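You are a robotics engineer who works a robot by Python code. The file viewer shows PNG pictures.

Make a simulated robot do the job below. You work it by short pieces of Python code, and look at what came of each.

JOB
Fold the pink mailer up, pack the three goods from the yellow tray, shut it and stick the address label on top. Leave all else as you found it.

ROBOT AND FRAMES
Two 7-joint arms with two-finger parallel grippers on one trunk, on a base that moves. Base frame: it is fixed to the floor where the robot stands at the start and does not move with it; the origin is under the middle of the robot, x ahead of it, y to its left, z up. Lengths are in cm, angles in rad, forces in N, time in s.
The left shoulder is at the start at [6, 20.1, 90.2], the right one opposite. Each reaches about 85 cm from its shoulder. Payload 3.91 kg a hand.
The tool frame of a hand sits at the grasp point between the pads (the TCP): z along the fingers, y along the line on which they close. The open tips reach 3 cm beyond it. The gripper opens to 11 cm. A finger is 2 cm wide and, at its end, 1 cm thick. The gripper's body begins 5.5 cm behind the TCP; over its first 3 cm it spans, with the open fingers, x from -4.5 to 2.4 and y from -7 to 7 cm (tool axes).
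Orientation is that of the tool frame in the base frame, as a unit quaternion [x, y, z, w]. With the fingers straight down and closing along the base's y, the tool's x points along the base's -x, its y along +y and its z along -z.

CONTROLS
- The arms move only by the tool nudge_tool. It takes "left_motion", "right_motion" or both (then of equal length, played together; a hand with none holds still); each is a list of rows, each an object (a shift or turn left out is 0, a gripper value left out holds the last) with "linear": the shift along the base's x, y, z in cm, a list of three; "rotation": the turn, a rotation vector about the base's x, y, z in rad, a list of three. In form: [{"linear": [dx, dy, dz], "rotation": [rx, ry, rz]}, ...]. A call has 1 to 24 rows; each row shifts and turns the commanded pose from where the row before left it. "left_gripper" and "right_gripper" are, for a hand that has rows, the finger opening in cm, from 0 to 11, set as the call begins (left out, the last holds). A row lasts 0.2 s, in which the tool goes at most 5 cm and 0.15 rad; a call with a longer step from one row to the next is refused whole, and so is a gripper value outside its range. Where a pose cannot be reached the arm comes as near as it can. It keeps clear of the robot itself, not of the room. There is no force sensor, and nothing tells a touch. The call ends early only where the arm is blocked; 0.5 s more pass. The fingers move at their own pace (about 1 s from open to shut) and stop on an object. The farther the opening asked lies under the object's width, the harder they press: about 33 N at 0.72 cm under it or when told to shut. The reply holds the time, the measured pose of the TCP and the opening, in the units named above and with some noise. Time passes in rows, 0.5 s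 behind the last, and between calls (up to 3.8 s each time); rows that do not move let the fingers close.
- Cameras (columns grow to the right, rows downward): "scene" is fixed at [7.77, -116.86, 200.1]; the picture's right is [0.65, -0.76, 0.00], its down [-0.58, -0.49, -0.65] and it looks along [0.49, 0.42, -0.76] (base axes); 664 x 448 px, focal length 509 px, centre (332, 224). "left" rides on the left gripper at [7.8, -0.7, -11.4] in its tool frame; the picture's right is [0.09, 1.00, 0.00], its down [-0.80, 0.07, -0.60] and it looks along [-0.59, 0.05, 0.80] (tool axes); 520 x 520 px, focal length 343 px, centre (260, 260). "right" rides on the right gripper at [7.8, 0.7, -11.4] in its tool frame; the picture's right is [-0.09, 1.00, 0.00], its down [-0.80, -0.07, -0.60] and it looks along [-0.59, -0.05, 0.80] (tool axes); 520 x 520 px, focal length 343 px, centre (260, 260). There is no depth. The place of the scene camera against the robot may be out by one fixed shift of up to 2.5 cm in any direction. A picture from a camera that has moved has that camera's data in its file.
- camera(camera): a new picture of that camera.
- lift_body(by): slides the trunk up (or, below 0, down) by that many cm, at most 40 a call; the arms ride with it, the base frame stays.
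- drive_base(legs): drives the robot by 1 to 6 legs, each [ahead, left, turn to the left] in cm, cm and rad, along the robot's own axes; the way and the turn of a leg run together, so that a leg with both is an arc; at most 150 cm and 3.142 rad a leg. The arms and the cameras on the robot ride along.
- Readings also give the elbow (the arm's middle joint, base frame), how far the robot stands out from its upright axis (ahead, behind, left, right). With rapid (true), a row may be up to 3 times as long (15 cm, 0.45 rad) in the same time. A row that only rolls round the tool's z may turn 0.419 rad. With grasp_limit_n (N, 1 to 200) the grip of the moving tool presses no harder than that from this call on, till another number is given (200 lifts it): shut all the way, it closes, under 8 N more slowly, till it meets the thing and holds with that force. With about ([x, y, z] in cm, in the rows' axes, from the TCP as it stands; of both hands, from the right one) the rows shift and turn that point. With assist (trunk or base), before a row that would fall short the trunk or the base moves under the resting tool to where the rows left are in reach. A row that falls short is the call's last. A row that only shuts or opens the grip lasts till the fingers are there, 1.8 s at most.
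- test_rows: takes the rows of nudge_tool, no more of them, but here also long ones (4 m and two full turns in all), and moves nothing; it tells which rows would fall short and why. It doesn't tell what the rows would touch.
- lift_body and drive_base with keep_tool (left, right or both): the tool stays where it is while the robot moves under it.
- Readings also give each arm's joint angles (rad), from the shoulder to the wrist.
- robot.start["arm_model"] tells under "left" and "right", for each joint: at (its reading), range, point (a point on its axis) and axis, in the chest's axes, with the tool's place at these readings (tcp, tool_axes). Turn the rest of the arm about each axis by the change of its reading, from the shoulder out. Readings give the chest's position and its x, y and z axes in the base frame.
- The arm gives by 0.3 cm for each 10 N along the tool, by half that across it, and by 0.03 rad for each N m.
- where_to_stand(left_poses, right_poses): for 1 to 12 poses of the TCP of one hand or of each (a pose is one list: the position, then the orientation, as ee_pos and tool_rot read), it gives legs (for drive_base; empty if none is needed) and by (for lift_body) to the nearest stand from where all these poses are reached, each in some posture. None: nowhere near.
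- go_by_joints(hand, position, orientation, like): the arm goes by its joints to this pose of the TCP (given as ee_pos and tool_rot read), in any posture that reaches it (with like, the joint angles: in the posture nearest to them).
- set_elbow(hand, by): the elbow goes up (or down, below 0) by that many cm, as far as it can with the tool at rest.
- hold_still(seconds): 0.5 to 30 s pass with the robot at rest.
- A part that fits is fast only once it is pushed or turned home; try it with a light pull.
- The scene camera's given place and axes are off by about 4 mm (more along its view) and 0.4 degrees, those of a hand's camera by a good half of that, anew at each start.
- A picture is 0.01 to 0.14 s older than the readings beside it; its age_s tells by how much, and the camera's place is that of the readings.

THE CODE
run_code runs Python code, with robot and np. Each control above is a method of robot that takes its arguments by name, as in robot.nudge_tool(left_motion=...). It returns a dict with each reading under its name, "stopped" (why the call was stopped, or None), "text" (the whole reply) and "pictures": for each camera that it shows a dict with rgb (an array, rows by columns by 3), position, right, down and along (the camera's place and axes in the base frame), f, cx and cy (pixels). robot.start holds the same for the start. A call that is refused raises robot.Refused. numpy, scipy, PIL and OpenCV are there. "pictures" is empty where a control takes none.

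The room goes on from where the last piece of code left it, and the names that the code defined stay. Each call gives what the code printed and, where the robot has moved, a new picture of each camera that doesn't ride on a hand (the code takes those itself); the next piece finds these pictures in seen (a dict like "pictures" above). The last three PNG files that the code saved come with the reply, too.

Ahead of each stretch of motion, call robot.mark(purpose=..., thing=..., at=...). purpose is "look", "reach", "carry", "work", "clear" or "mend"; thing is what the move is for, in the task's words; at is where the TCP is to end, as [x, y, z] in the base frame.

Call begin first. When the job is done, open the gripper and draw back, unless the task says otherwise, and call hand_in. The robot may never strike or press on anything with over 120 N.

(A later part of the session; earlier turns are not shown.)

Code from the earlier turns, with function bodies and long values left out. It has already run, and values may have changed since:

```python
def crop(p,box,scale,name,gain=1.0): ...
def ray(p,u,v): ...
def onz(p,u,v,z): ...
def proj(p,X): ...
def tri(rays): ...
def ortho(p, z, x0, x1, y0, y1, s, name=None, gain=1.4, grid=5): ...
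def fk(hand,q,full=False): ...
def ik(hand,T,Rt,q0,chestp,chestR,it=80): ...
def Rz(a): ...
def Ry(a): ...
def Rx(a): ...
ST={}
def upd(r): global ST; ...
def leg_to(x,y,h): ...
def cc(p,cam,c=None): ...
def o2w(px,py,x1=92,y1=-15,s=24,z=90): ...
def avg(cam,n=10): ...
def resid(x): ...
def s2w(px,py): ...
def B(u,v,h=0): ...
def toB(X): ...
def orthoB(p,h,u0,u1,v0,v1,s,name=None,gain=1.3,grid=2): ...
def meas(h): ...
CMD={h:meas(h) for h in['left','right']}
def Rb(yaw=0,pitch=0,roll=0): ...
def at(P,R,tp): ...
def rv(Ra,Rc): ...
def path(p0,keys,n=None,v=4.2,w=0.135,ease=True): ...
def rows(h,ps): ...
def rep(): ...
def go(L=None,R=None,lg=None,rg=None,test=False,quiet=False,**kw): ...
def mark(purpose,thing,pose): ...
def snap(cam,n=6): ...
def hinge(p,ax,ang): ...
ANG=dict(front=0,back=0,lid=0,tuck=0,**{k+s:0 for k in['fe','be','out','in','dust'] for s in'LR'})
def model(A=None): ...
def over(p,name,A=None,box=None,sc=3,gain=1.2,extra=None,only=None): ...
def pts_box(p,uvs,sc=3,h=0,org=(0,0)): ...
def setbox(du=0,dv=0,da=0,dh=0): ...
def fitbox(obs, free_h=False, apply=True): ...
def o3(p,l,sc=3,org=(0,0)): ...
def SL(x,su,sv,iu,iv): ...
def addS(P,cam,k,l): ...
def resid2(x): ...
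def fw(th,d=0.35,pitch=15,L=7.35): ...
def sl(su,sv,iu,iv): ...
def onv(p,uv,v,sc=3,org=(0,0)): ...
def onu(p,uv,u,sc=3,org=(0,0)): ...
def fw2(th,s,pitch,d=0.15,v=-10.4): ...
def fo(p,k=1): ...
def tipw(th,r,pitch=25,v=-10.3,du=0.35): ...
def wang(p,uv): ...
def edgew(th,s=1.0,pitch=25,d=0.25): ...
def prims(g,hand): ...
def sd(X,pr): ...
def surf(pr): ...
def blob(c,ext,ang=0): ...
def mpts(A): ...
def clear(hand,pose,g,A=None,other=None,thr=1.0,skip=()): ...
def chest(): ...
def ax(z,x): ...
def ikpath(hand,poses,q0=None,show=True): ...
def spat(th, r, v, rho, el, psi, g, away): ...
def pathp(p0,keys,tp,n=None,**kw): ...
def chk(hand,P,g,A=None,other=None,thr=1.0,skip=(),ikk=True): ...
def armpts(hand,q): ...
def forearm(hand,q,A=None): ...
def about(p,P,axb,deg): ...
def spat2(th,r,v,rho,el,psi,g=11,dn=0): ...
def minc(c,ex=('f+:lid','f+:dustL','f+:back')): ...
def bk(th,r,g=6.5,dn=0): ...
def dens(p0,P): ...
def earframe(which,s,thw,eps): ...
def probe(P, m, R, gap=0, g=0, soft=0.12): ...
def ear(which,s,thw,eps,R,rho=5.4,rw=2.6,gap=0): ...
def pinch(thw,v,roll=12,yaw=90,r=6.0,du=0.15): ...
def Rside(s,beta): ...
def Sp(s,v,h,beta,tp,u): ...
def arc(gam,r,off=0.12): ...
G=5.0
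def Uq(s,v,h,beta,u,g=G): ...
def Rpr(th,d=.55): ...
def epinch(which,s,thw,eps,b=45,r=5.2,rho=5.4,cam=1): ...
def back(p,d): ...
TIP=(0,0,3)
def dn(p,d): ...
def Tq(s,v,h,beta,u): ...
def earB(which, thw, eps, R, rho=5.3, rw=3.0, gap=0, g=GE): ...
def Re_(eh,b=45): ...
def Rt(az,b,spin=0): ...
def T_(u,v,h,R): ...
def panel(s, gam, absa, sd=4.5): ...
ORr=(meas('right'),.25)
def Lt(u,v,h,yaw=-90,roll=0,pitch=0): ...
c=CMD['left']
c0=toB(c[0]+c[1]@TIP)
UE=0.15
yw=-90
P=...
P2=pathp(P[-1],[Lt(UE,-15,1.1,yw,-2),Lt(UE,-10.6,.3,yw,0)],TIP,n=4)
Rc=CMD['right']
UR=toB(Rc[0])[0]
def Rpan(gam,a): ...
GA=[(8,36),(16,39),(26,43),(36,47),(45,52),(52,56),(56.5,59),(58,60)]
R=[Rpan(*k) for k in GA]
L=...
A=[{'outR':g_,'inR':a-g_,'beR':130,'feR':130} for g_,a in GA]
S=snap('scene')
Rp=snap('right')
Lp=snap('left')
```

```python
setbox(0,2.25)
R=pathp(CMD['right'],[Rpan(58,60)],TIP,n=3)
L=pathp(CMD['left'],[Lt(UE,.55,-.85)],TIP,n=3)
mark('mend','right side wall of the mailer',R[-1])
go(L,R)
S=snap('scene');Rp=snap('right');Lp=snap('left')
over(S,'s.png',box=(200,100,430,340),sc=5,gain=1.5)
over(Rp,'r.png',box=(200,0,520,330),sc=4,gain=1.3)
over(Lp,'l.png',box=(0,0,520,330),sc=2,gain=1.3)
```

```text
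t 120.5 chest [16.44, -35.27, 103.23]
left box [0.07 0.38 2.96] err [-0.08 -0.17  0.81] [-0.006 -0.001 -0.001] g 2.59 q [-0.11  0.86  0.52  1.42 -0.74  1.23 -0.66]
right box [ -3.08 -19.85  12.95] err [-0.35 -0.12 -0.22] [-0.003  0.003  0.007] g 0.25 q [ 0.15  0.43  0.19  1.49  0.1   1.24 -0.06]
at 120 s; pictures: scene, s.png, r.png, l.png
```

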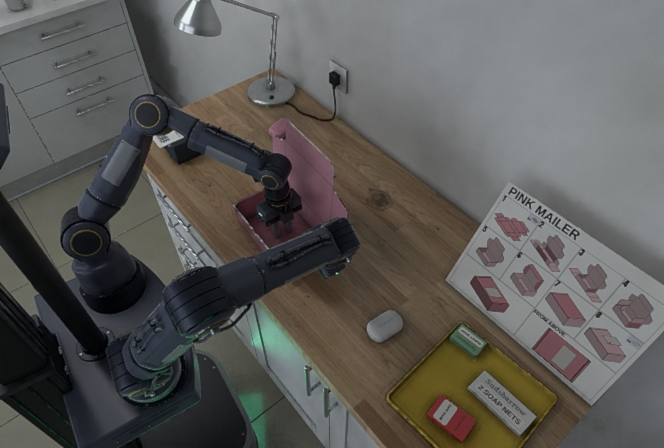

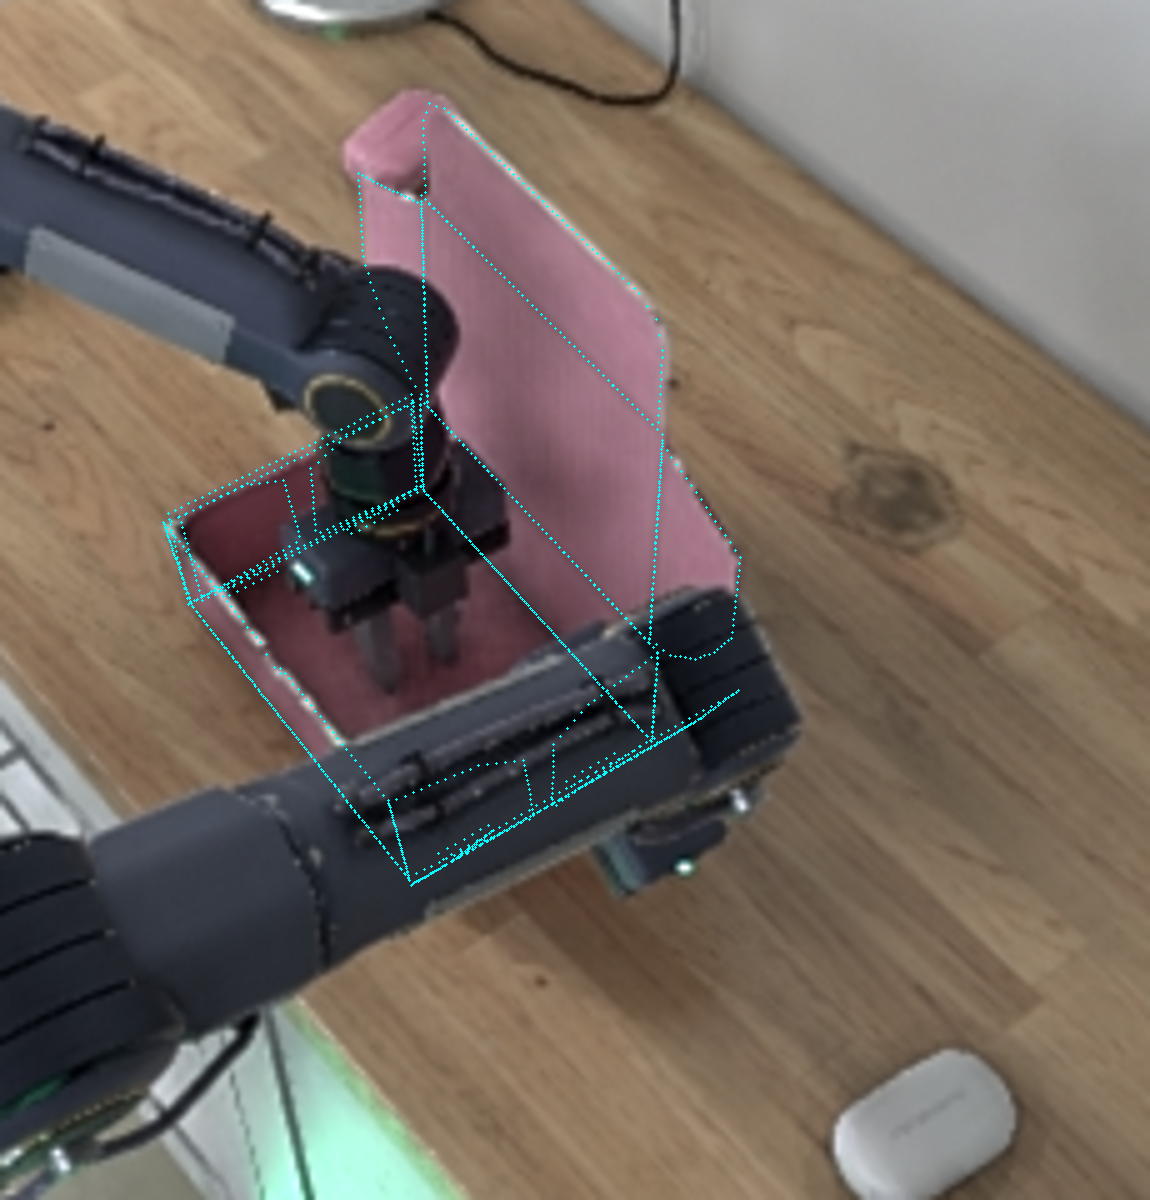

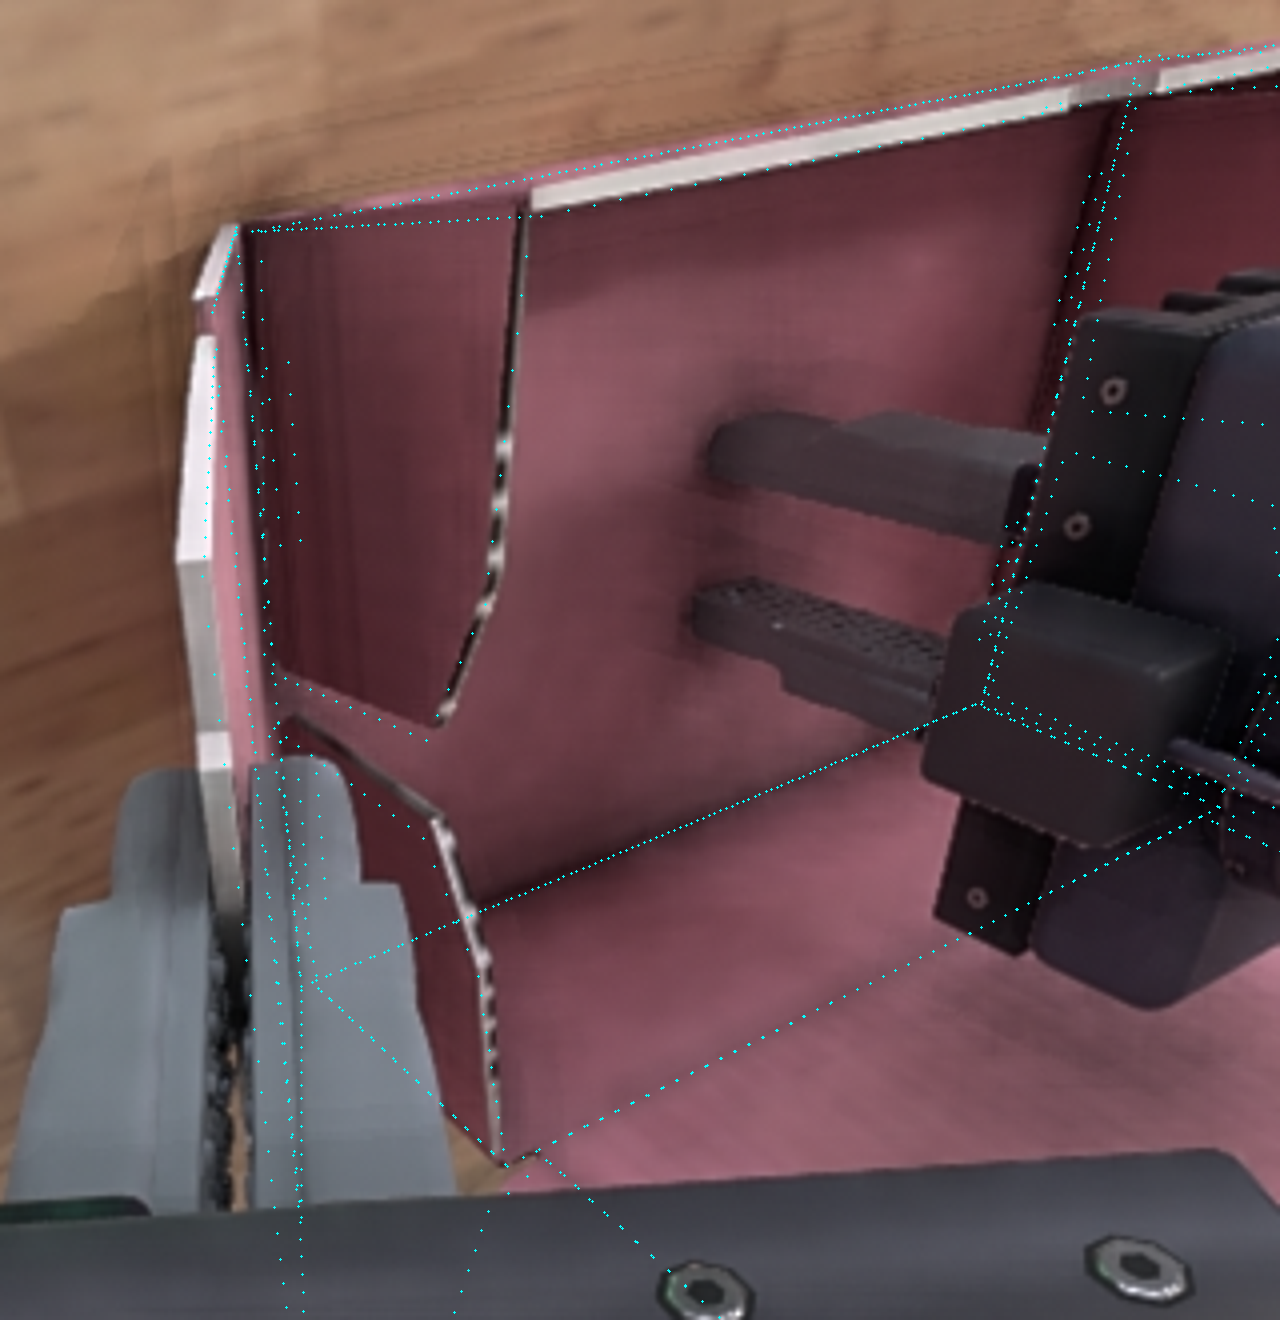

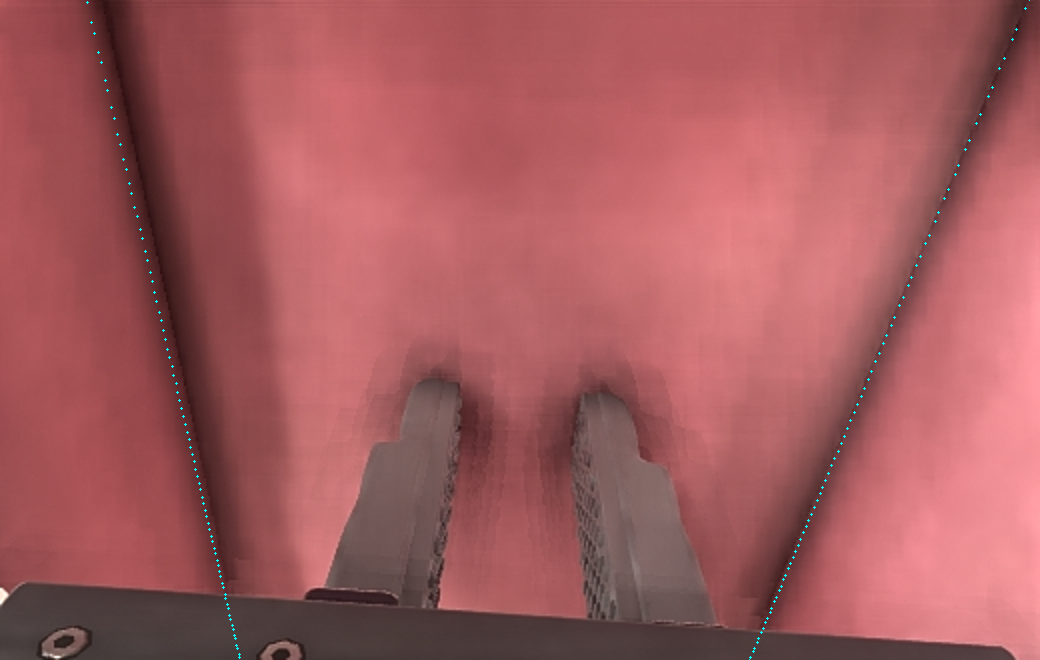

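```python
setbox(-.05,-.08)
def Lq(v,h,beta,u): return Sp(-1,v,h,beta,(0,G/2,3),u)
ks=[Lq(17.6,10.1,54,-2.6),Lq(14.8,10.5,49,-2.5),Lq(11.7,10.6,45,-2.4),Lq(8.55,10.05,42,-2.3)]
tpl=(0,-G/2,3)
R=[CMD['right']]+pathp(CMD['right'],ks,tpl,n=7)
R+=pathp(R[-1],[Lq(10.3,8.9,42,-2.2),Lq(11.55,7.95,43,-2.1),Lq(11.8,6.7,45,-2),Uq(-1,7.8,9.2,53,-2)],tpl,n=6)
c=CMD['left'];pv=c[0]+c[1]@[1,0,3]
L=[c]+[about(c,pv,(1,0,0),-a) for a in(3,8,13,16)]
for p in R: print(toB(p[0]+p[1]@[0,G/2,3]).round(1),toB(p[0]+p[1]@tpl).round(1))
print(toB(L[-1][0]))
chk('right',R,G,{'outR':90,'inR':60},(L,2.6),skip=('inR','outR','feR','beR'))
for ph in(60,75,90,110,130): print(ph,clear('left',L[-1],2.6,{'outR':90,'inR':ph},thr=2.5,skip=('floor',)))
mark('work','right side wall of the mailer',R[-1])
go(L,R,rg=G)
ANG.update(beR=90,feR=90,outR=90,inR=70)
S=snap('scene');Rp=snap('right');Lp=snap('left')
over(S,'s.png',box=(200,100,430,340),sc=5,gain=1.5)
over(Rp,'r.png',box=(0,0,520,330),sc=2,gain=1.3)
```

```text
[ -2.6 -16.   11.8] [ -2.7 -20.3   9.3]
[ -2.6 -15.1  12.3] [ -2.6 -19.3   9.7]
[ -2.6 -13.5  13.1] [ -2.6 -17.5  10.1]
[ -2.5 -11.6  13.6] [ -2.5 -15.5  10.4]
[-2.5 -9.7 14. ] [ -2.5 -13.4  10.6]
[-2.4 -7.7 14.1] [ -2.4 -11.2  10.6]
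[-2.3 -6.1 14. ] [-2.3 -9.5 10.3]
[-2.3 -5.2 13.8] [-2.3 -8.5 10. ]
[-2.3 -6.2 13.2] [-2.3 -9.5  9.4]
[-2.1 -7.8 12.1] [ -2.1 -11.2   8.4]
[-2.  -8.3 10.2] [ -2.  -11.8   6.7]
[-2.  -8.1  9.7] [ -2.  -11.8   6.3]
[-2.  -7.9  9.3] [ -2.  -11.8   6.2]
[-2.  -7.8  9.2] [ -2.  -11.8   6.2]
[0.2        1.49565037 2.30942244]
13 0.0 [ 0.08  0.53  0.23  1.55  0.21  1.08 -0.04] {}
60 {'body:back': 2.4, 'body:lid': 2.4, 'cam:outL': 2.0, 'cam:inL': 2.2, 'f+:table': -0.6, 'f-:table': -0.6}
75 {'body:back': 2.4, 'body:lid': 2.4, 'cam:outL': 2.0, 'cam:inL': 2.2, 'f+:table': -0.6, 'f-:table': -0.6}
90 {'body:back': 2.4, 'body:lid': 2.4, 'cam:outL': 2.0, 'cam:inL': 2.2, 'f+:table': -0.6, 'f-:table': -0.6}
110 {'body:back': 2.4, 'body:lid': 2.4, 'cam:outL': 2.0, 'cam:inL': 2.2, 'f+:table': -0.6, 'f-:table': -0.6}
130 {'body:back': 2.4, 'body:lid': 2.4, 'cam:outL': 2.0, 'cam:inL': 2.2, 'f+:table': -0.6, 'f-:table': -0.6}
t 124.2 chest [16.09, -35.18, 103.31]
left box [0.17 1.52 3.  ] err [-0.03  0.03  0.69] [-0.01  -0.007 -0.003] g 2.58 q [ 0.11  0.8   0.64  1.53 -0.61  1.01 -0.8 ]
right box [ -2.52 -11.23  11.43] err [-0.52  0.37  1.34] [ 0.016 -0.     0.004] g 4.68 q [ 0.08  0.51  0.23  1.55  0.23  1.1  -0.04]
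at 124 s; pictures: scene, s.png, r.png
```

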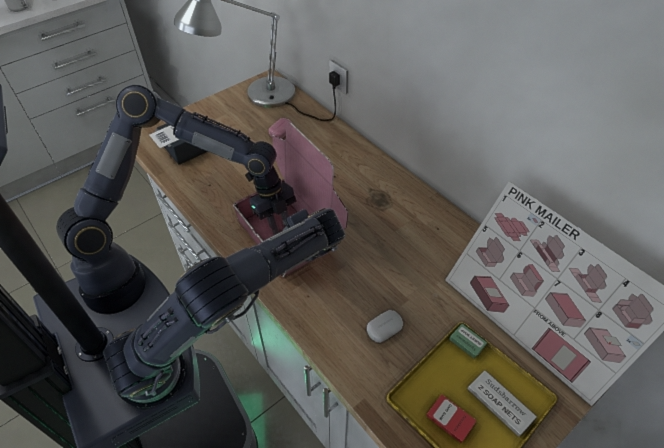

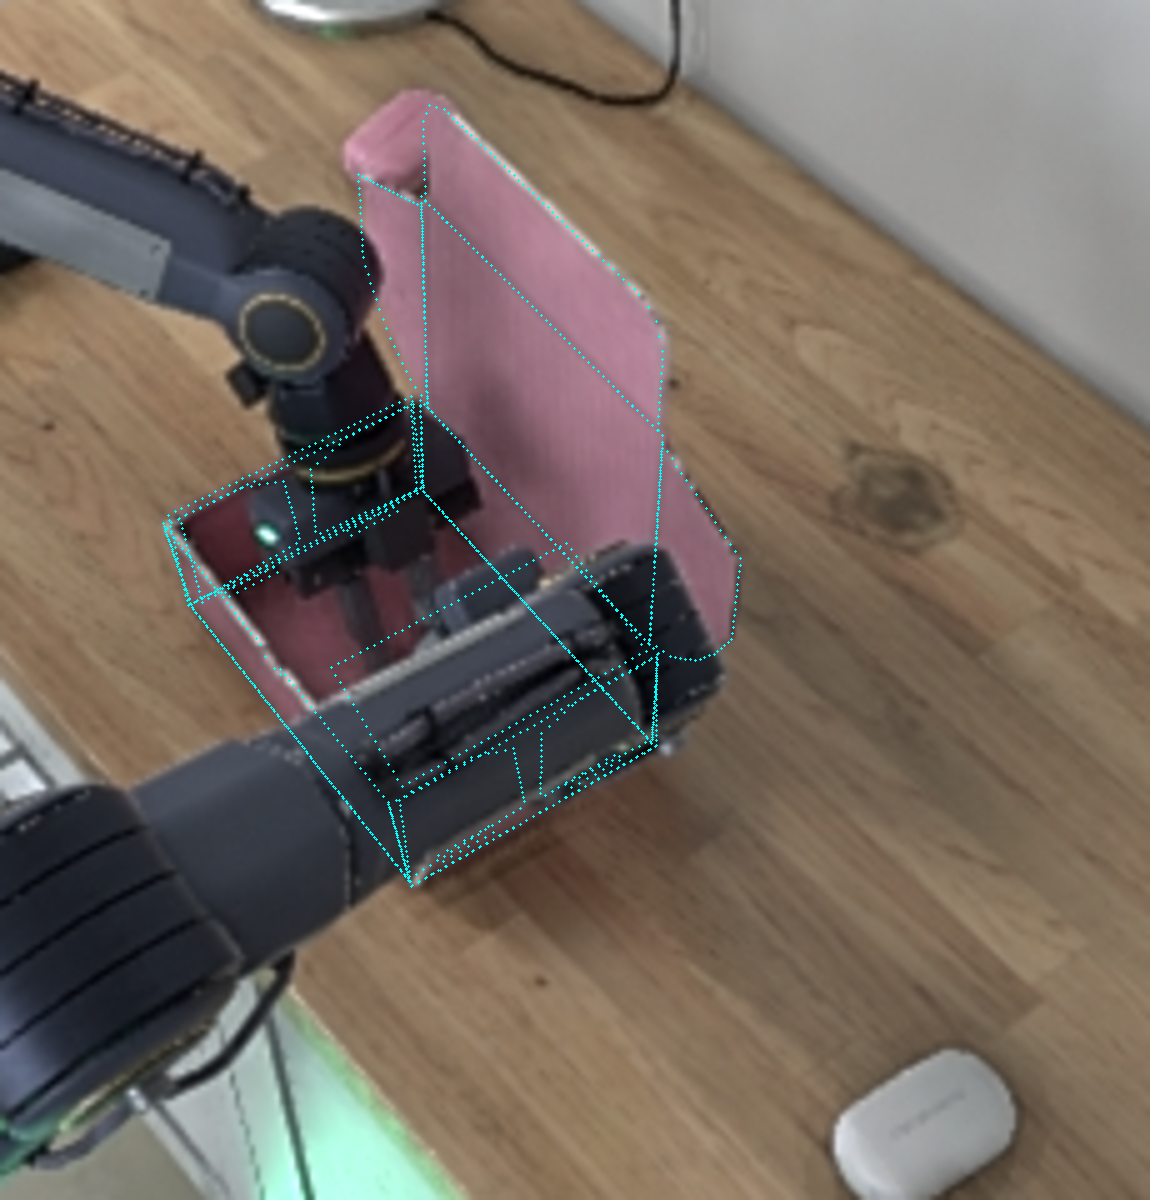

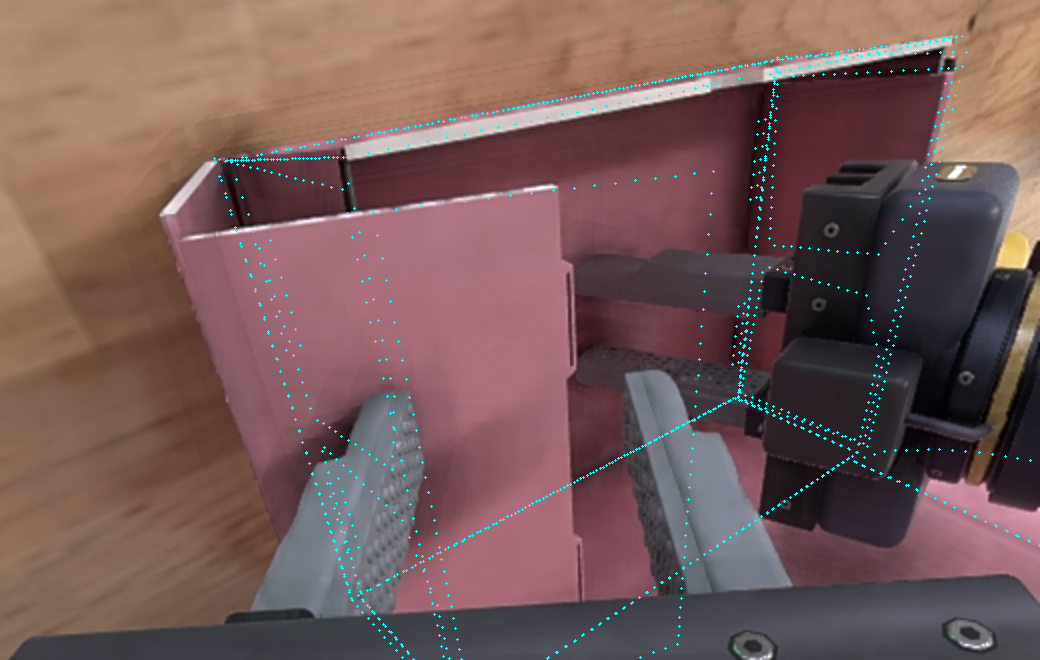

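```python
print(onu(Rp,(165,215),-7.75,sc=2).round(2),onu(Rp,(555,187),-7.1,sc=2).round(2))
ks=[Lq(11.7,8.0,52,-2),Lq(12.7,9.4,49,-2),Lq(15,9.9,46,-2),Lq(18.3,9.7,43,-2),Lq(21.5,9.6,40,-2),Lq(24.2,9.1,38,-2)]
R=pathp(CMD['right'],ks,tpl,n=7)
chk('right',R,G,{'outR':41,'inR':38},(CMD['left'],2.6),skip=('feR','beR','inR'))
mark('mend','right side wall of the mailer',R[-1])
go(R=R)
ANG.update(beR=80,feR=80,outR=43,inR=38)
S=snap('scene');Rp=snap('right');Lp=snap('left')
over(S,'s.png',box=(200,100,430,340),sc=5,gain=1.5)
over(Rp,'r.png',box=(0,0,520,330),sc=3,gain=1.3)
```

```text
[ -7.75 -14.64   6.28] [-7.1  -7.43  8.37]
6 0.0 [ 0.43  0.56  0.24  1.34  0.41  1.45 -0.36] {}
t 125.9 chest [16.38, -35.44, 103.34]
left box [0.18 1.51 3.  ] err [-0.02  0.01  0.69] [-0.006 -0.004  0.001] g 2.58 q [ 0.11  0.79  0.64  1.54 -0.61  1.02 -0.79]
right box [ -2.21 -25.3   12.97] err [-0.21 -0.28  0.05] [ 0.002 -0.005 -0.006] g 4.98 q [ 0.44  0.54  0.24  1.36  0.42  1.44 -0.37]
at 126 s; pictures: scene, s.png, r.png
```

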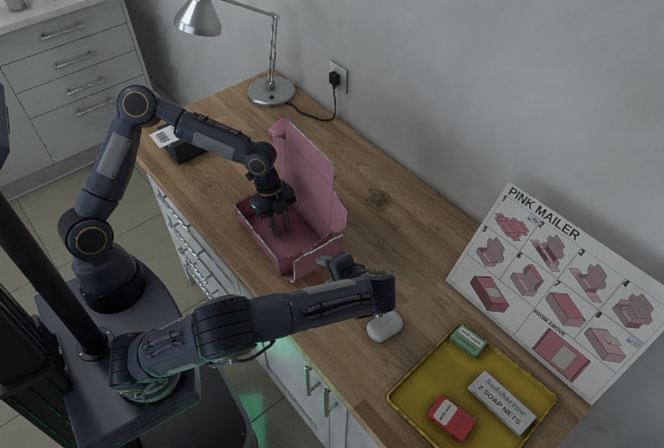

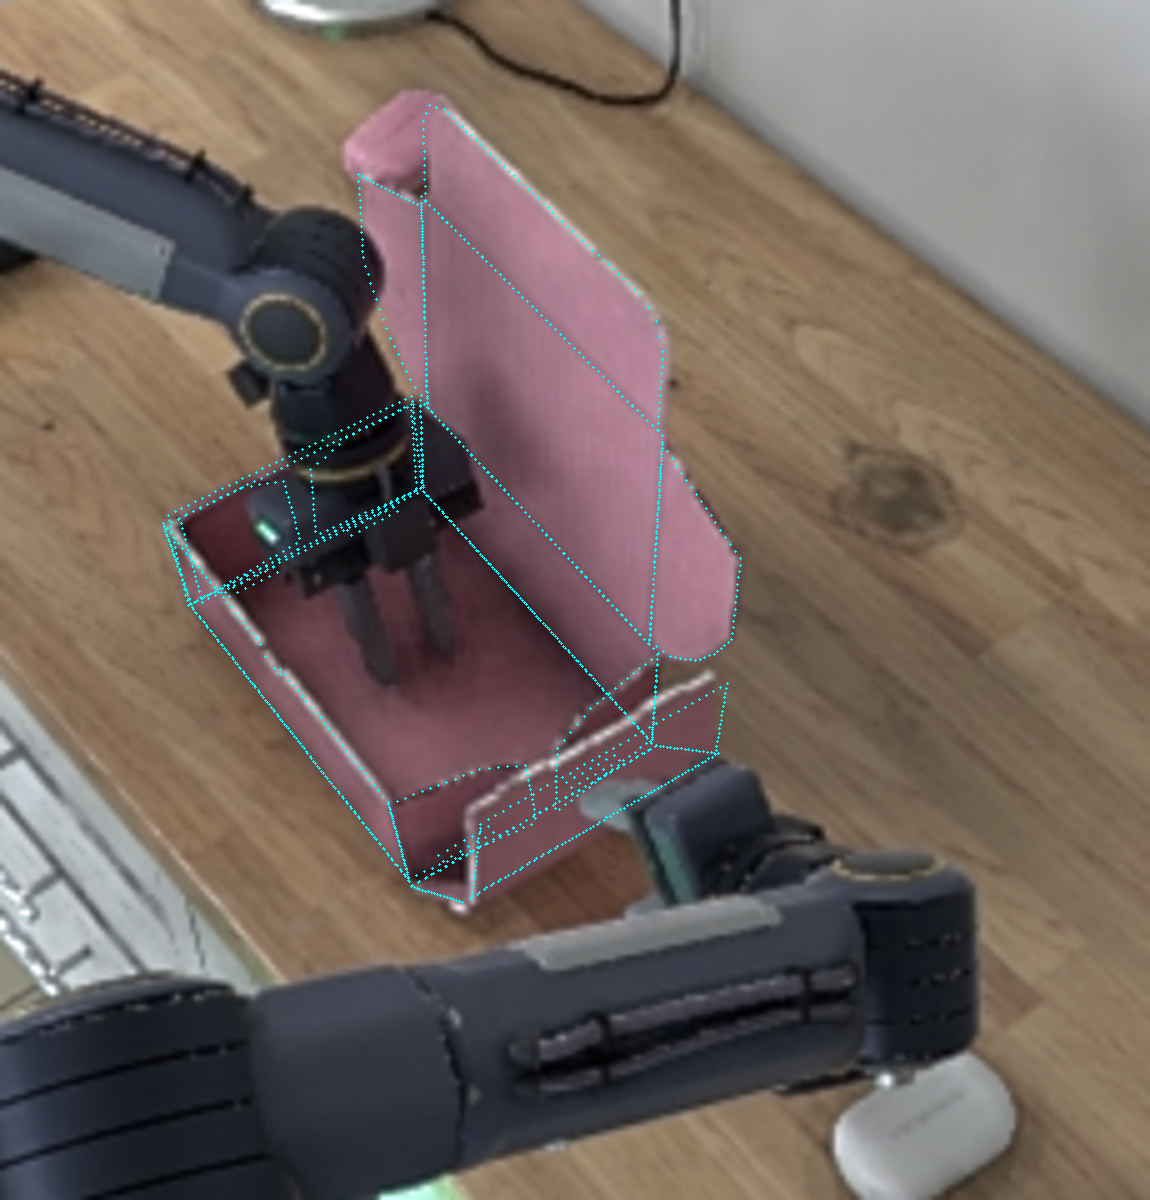

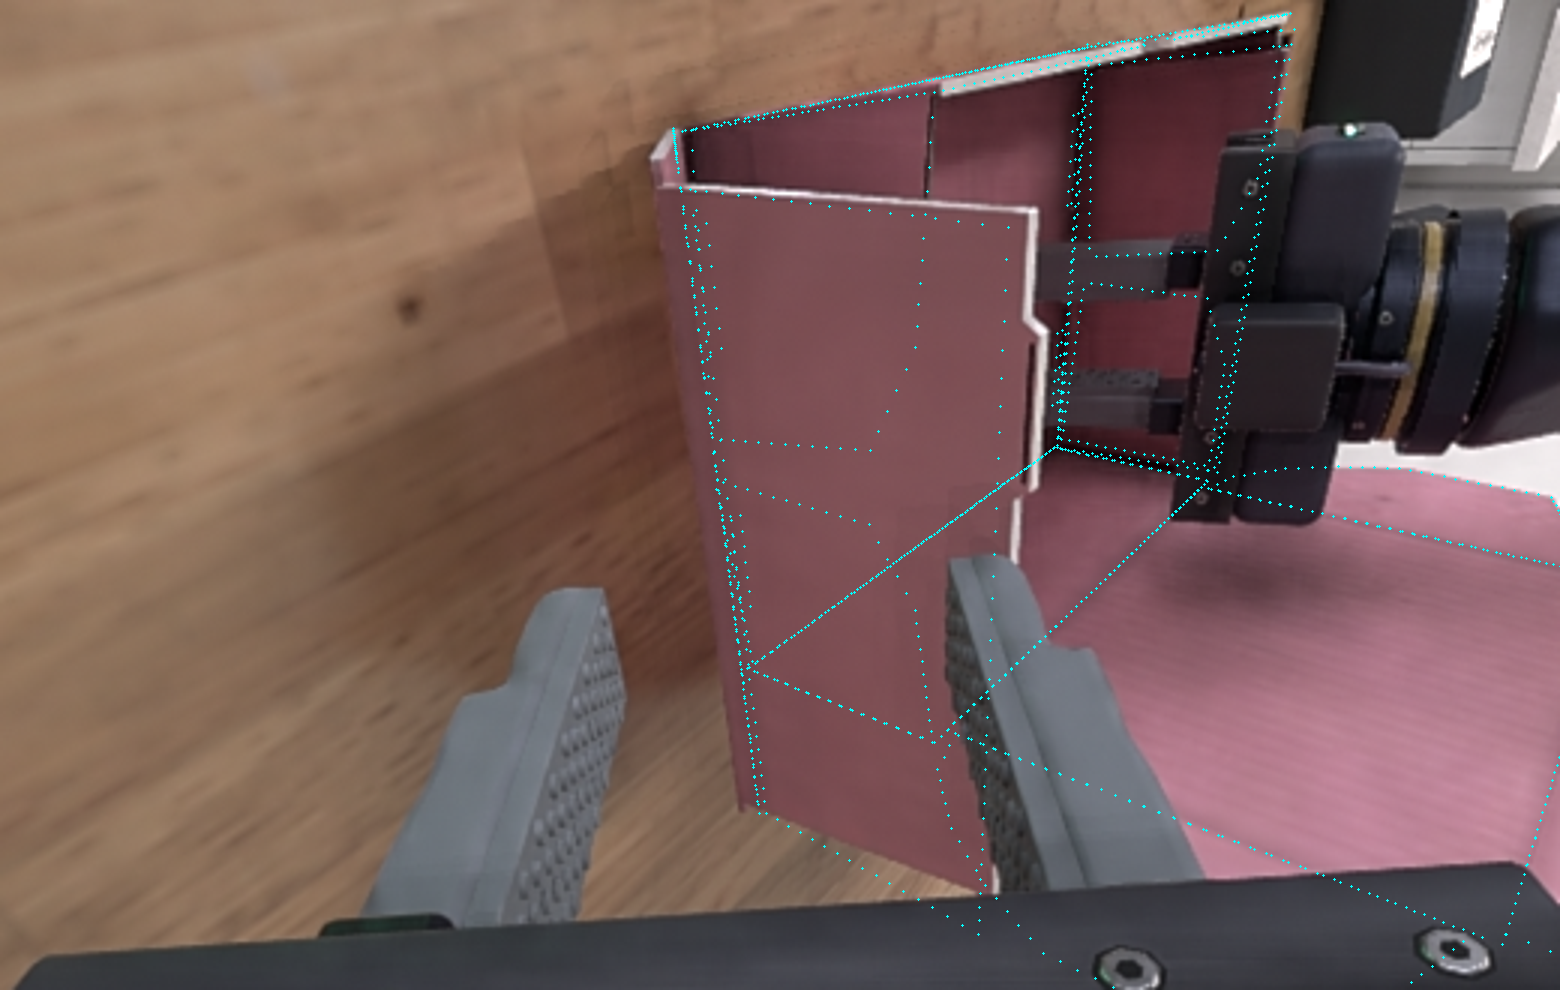

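```python
ks=[Uq(-1,20.0,9.9,37,-2),Uq(-1,18.3,8.6,36,-2),Uq(-1,15.2,9.7,36,-2),Uq(-1,11.7,10.25,38,-2),Uq(-1,8.35,10.2,44,-2),Uq(-1,7.75,9.15,53.5,-2)]
tpu=(0,G/2,3)
R=pathp(CMD['right'],ks,tpu,n=12)
for p in R: print(toB(p[0]+p[1]@tpu).round(1),toB(p[0]+p[1]@tpl).round(1))
mark('work','right side wall of the mailer',R[-1])
go(R=R)
ANG.update(beR=90,feR=90,outR=90,inR=70)
S=snap('scene');Rp=snap('right');Lp=snap('left')
over(Rp,'r.png',box=(0,0,520,330),sc=3,gain=1.3)
```

```text
[ -2.  -20.9  11.8] [ -2.  -24.    7.8]
[ -2.  -20.1  10.1] [ -2.  -23.1   6.1]
[ -2.  -18.8   8.7] [ -2.  -21.7   4.7]
[ -2. -17.   9.] [ -2.  -20.    4.9]
[ -2.  -15.2   9.7] [ -2.  -18.1   5.7]
[ -2.  -13.3  10.1] [ -2.  -16.3   6.1]
[ -2.  -11.4  10.2] [ -2.  -14.5   6.3]
[-2.  -9.1 10.2] [ -2.  -12.5   6.5]
[-2.  -8.2 10.2] [ -2.  -11.8   6.6]
[-2.  -7.9  9.8] [ -2.  -11.7   6.6]
[-2.  -7.8  9.4] [ -2.  -11.7   6.3]
[-2.  -7.8  9.2] [ -2.  -11.8   6.2]
t 128.8 chest [16.37, -35.42, 103.34]
left box [0.18 1.51 3.  ] err [-0.02  0.01  0.69] [-0.006 -0.004  0.001] g 2.58 q [ 0.11  0.79  0.64  1.54 -0.61  1.02 -0.79]
right box [ -2.21 -11.65  10.1 ] err [-0.21 -0.11  0.03] [ 0.002  0.001 -0.003] g 5.0 q [ 0.06  0.52  0.2   1.56  0.22  1.08 -0.04]
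at 129 s; pictures: scene, r.png
```

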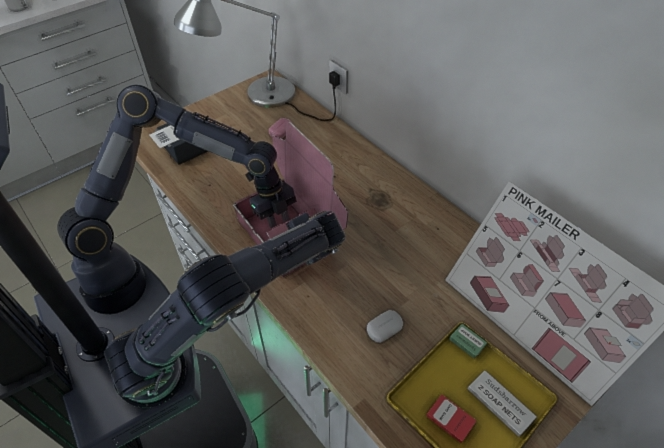

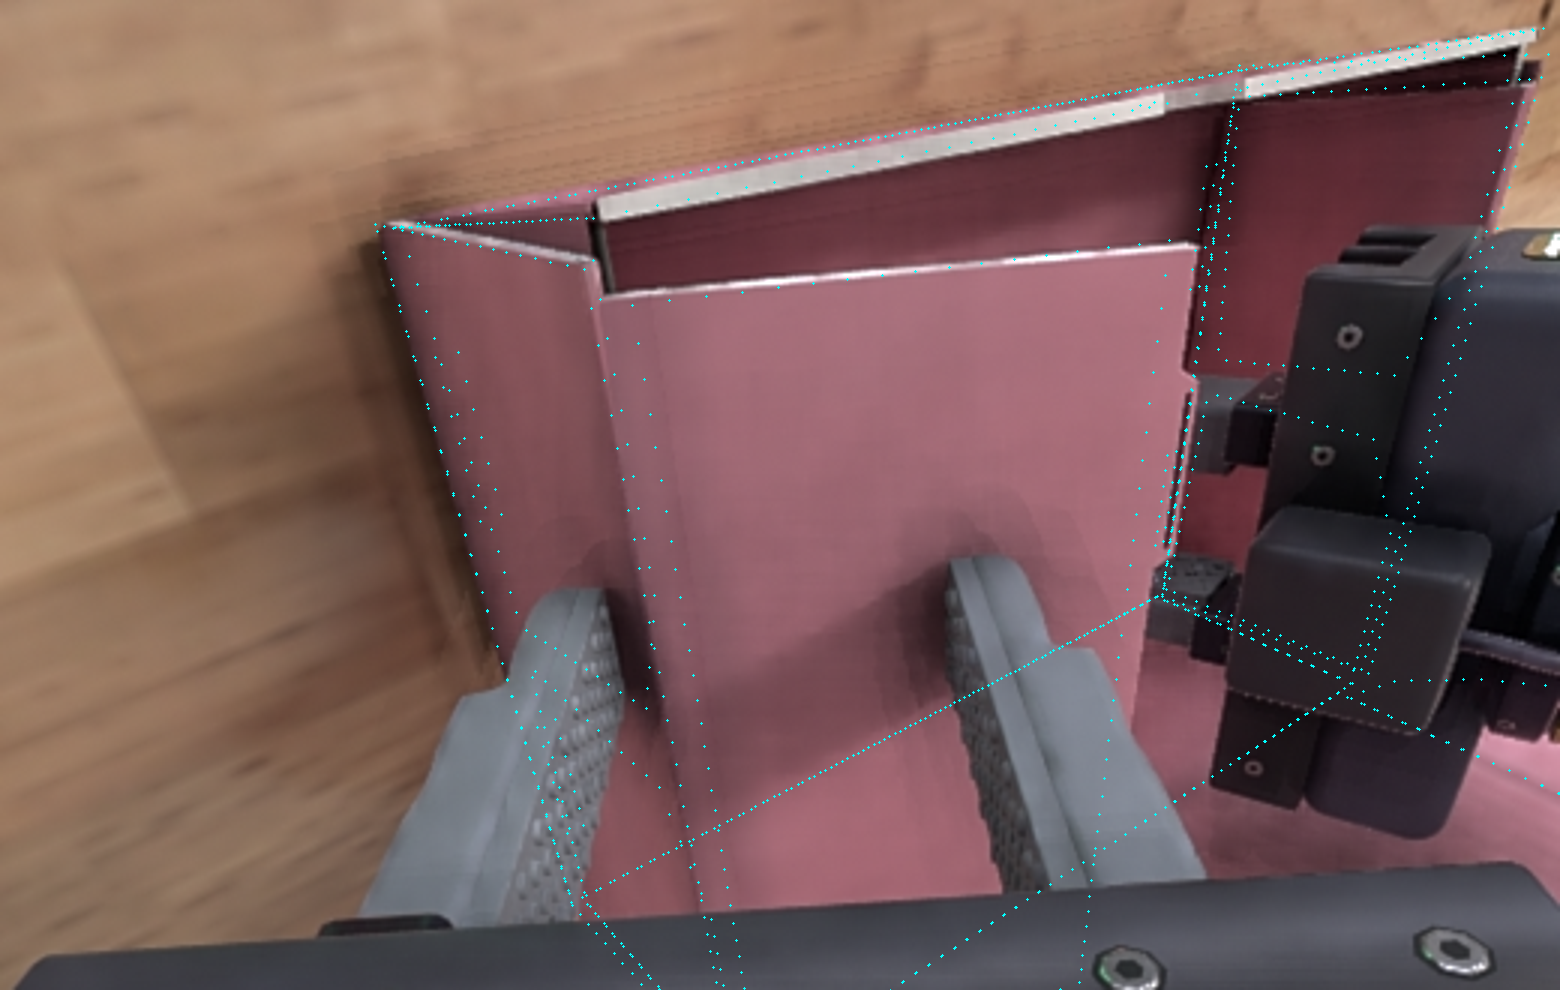

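```python
ks=[Uq(-1,7.38,8.05,60.5,-2),Uq(-1,7.15,6.31,68,-2),Uq(-1,6.97,4.7,77,-2),Tq(-1,10.8,6.25,85,-2)]
R=pathp(CMD['right'],ks,tpu,n=8)
chk('right',R,G,None,(CMD['left'],2.6),skip=('inR','outR','feR','beR'))
mark('work','right inner wall of the mailer',Tq(-1,11.4,5.6,90,-2))
go(R=R)
Rp=snap('right');ANG.update(inR=145)
over(Rp,'l.png',box=(0,0,520,330),sc=2,gain=1.3)
```

```text
7 0.0 [-0.34  0.62 -0.03  1.53 -0.26  1.09  0.39] {}
t 130.8 chest [16.4, -35.24, 103.3]
left box [0.18 1.53 3.  ] err [-0.02  0.03  0.69] [-0.008 -0.003 -0.   ] g 2.58 q [ 0.11  0.79  0.64  1.54 -0.61  1.01 -0.79]
right box [ -2.22 -10.71   6.37] err [-0.22  0.09  0.12] [ 0.004 -0.004  0.002] g 5.01 q [-0.33  0.61 -0.02  1.54 -0.26  1.09  0.39]
at 131 s; pictures: scene, l.png
```

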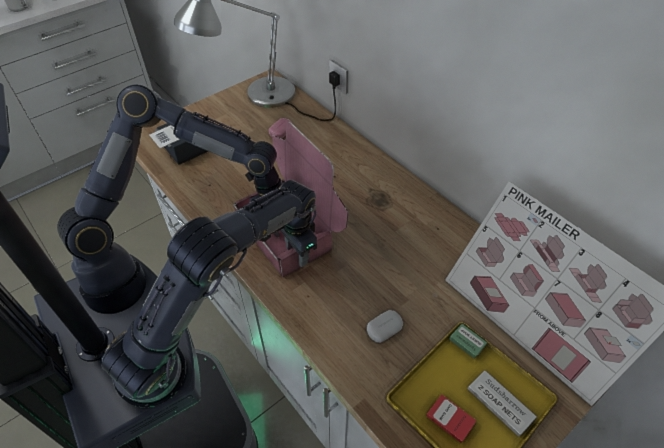

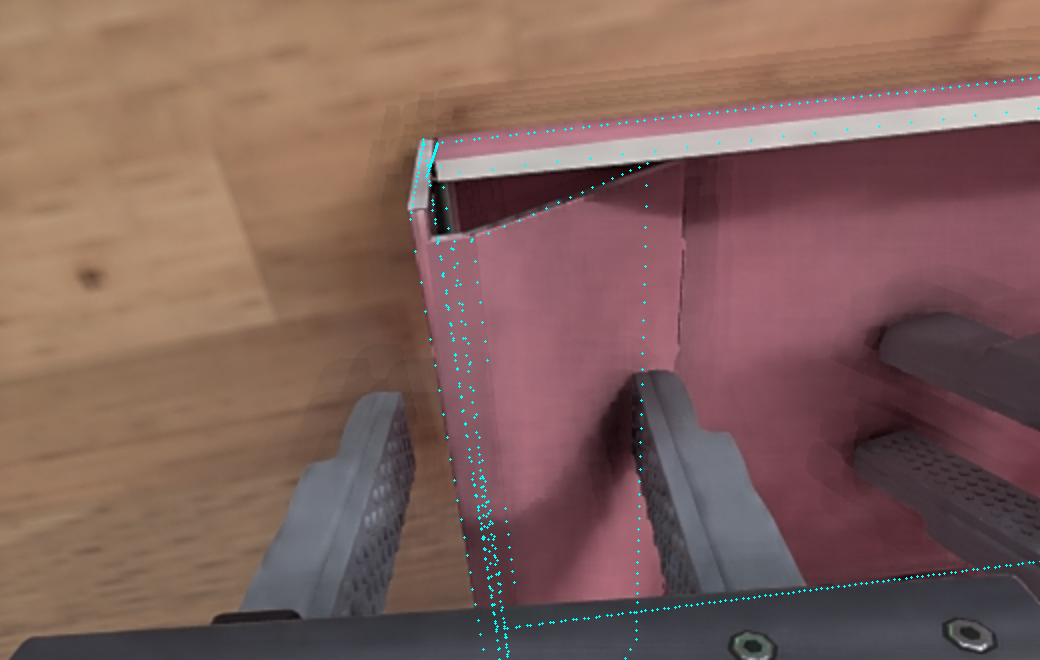

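```python
R=[Tq(-1,*k,-2) for k in[(11.2,5.95,88),(11.45,5.75,90),(11.5,5.7,90),(11.5,5.7,90),(11.5,5.7,90)]]
mark('work','right inner wall of the mailer',R[-1])
go(R=R,rg=0,grasp_limit_n=200)
Rp=snap('right');crop(Rp,(160,40,380,320),4,'l.png',1.6)
if ST['right_grip_width']<1.15:
    R=[Tq(-1,11.5,h,90,-2) for h in(5.4,5.0,4.65,4.4)]
    go(R=R,rg=0,grasp_limit_n=14)
ANG.update(inR=180)
Rp=snap('right',10);crop(Rp,(160,40,380,320),4,'r.png',1.6)
```

```text
t 131.8 chest [16.38, -35.23, 103.32]
left box [0.17 1.49 3.  ] err [-0.03 -0.    0.69] [-0.008 -0.003 -0.   ] g 2.53 q [ 0.11  0.8   0.64  1.54 -0.61  1.01 -0.79]
right box [ -2.18 -11.2    6.02] err [-0.18  0.3   0.32] [ 0.028  0.003 -0.001] g 1.56 q [-0.36  0.62 -0.05  1.54 -0.31  1.11  0.42]
at 132 s; pictures: scene, l.png, r.png
```

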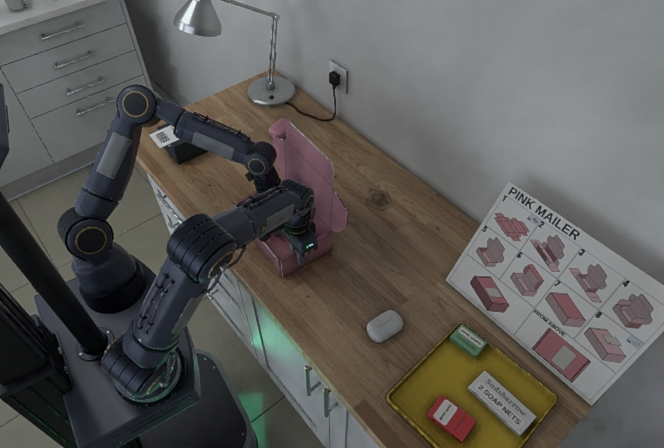

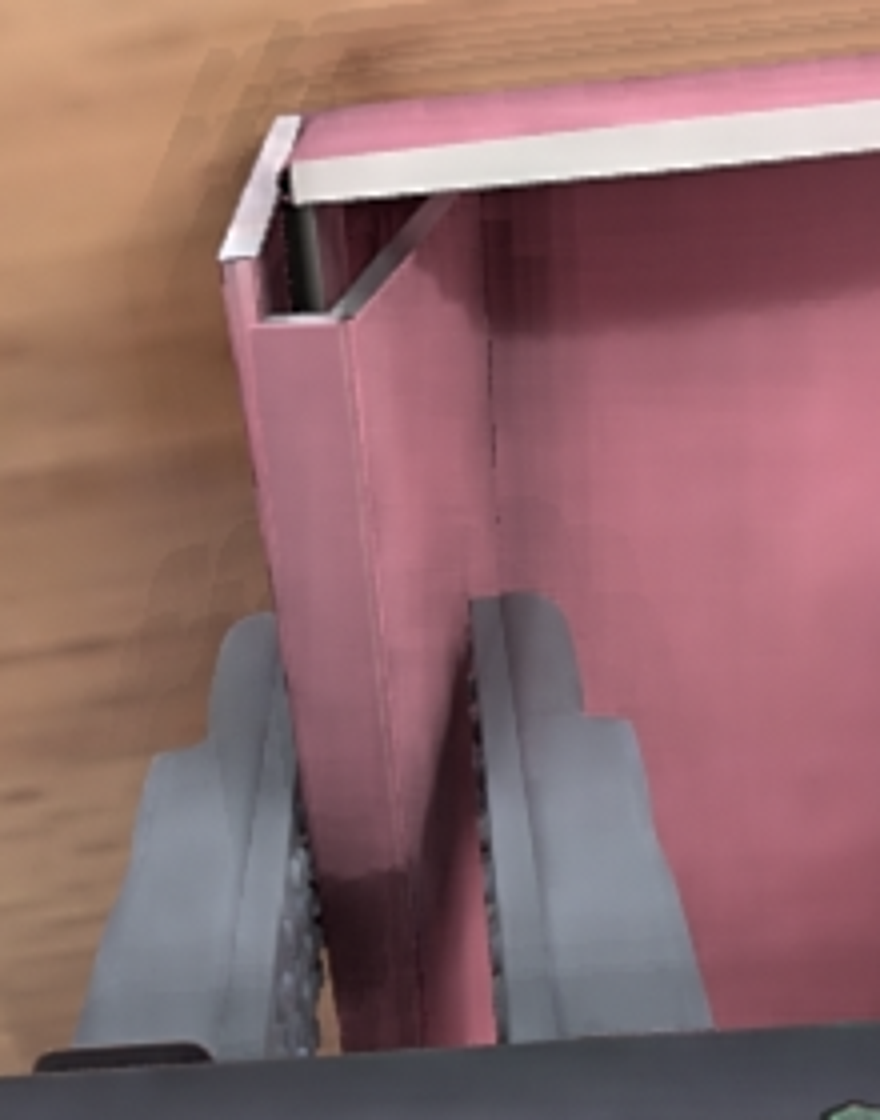

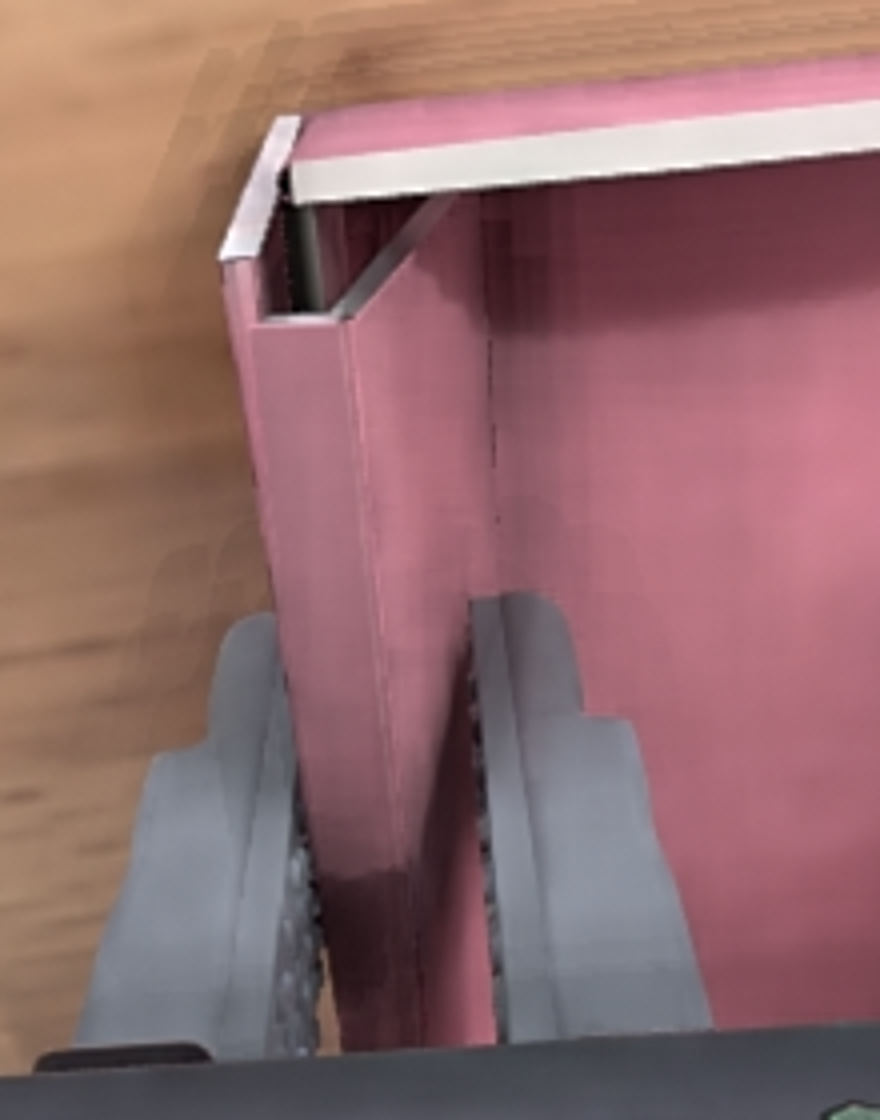

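```python
R=[Tq(-1,11.5,h,90,-2) for h in(6.0,6.25,6.35,6.35)]
mark('work','right inner wall of the mailer',R[-1])
go(R=R,rg=0)
Rp=snap('right',10);crop(Rp,(160,40,380,320),4,'r.png',1.6)
```

```text
t 132.7 chest [16.44, -35.33, 103.19]
left box [0.17 1.48 3.  ] err [-0.03 -0.01  0.69] [-0.007 -0.003  0.001] g 2.53 q [ 0.11  0.79  0.64  1.54 -0.61  1.02 -0.79]
right box [ -2.17 -11.54   6.09] err [-0.17 -0.04 -0.26] [ 0.004  0.002 -0.003] g 0.87 q [-0.38  0.62 -0.06  1.53 -0.33  1.12  0.43]
at 133 s; pictures: scene, r.png
```

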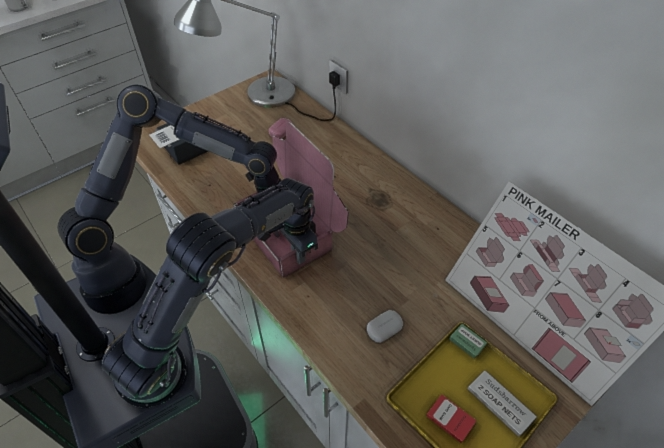

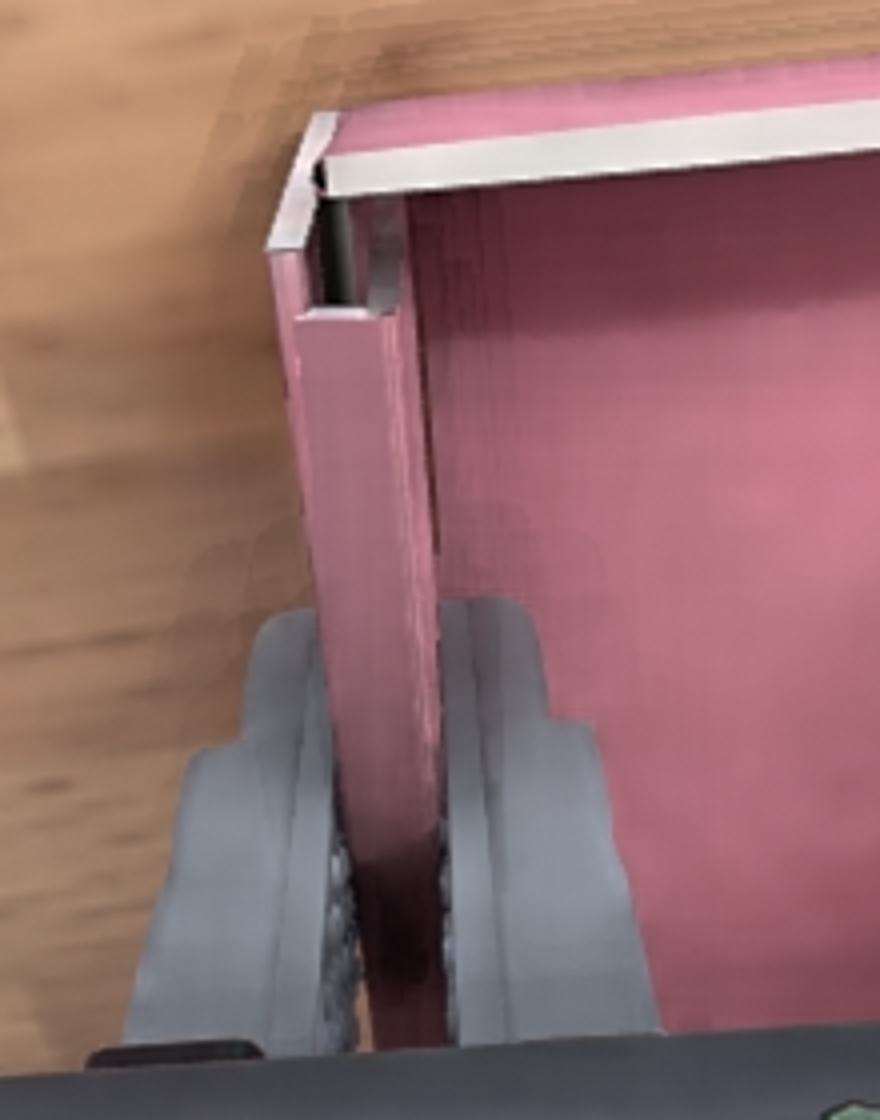

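```python
R=[Tq(-1,11.5,h,90,-2) for h in(5.9,5.45,5.05,4.8,4.7)]
mark('work','right inner wall of the mailer',R[-1])
go(R=R,rg=0,grasp_limit_n=14)
R=[Tq(-1,11.5,h,90,-2) for h in(5.2,5.6,5.7)]
mark('clear','right side wall of the mailer',R[-1])
go(R=R,rg=3.0,grasp_limit_n=200)
Rp=snap('right',10);crop(Rp,(160,40,380,320),4,'r.png',1.6)
S=snap('scene',12)
crop(S,(380,310,570,448),7,'s.png',1.5)
orthoB(S,2.3,-12,32,-84,-44,25,'l.png',gain=1.5)
```

```text
t 134.9 chest [16.31, -35.35, 103.41]
left box [0.16 1.49 3.  ] err [-0.04 -0.01  0.69] [-0.007 -0.006 -0.   ] g 2.53 q [ 0.11  0.8   0.64  1.53 -0.61  1.01 -0.79]
right box [ -2.2  -11.55   5.36] err [-0.2  -0.05  0.66] [-0.003 -0.008 -0.003] g 0.97 q [-0.38  0.63 -0.06  1.54 -0.34  1.09  0.44]
t 136.3 chest [16.5, -35.36, 103.28]
left box [0.17 1.49 3.  ] err [-0.03 -0.    0.69] [-0.008 -0.003 -0.   ] g 2.53 q [ 0.11  0.79  0.64  1.54 -0.61  1.02 -0.79]
right box [ -2.39 -11.64   5.69] err [-0.39 -0.14 -0.01] [ 0.004 -0.002 -0.003] g 3.04 q [-0.37  0.63 -0.06  1.55 -0.33  1.1   0.43]
at 136 s; pictures: scene, r.png, s.png, l.png
```

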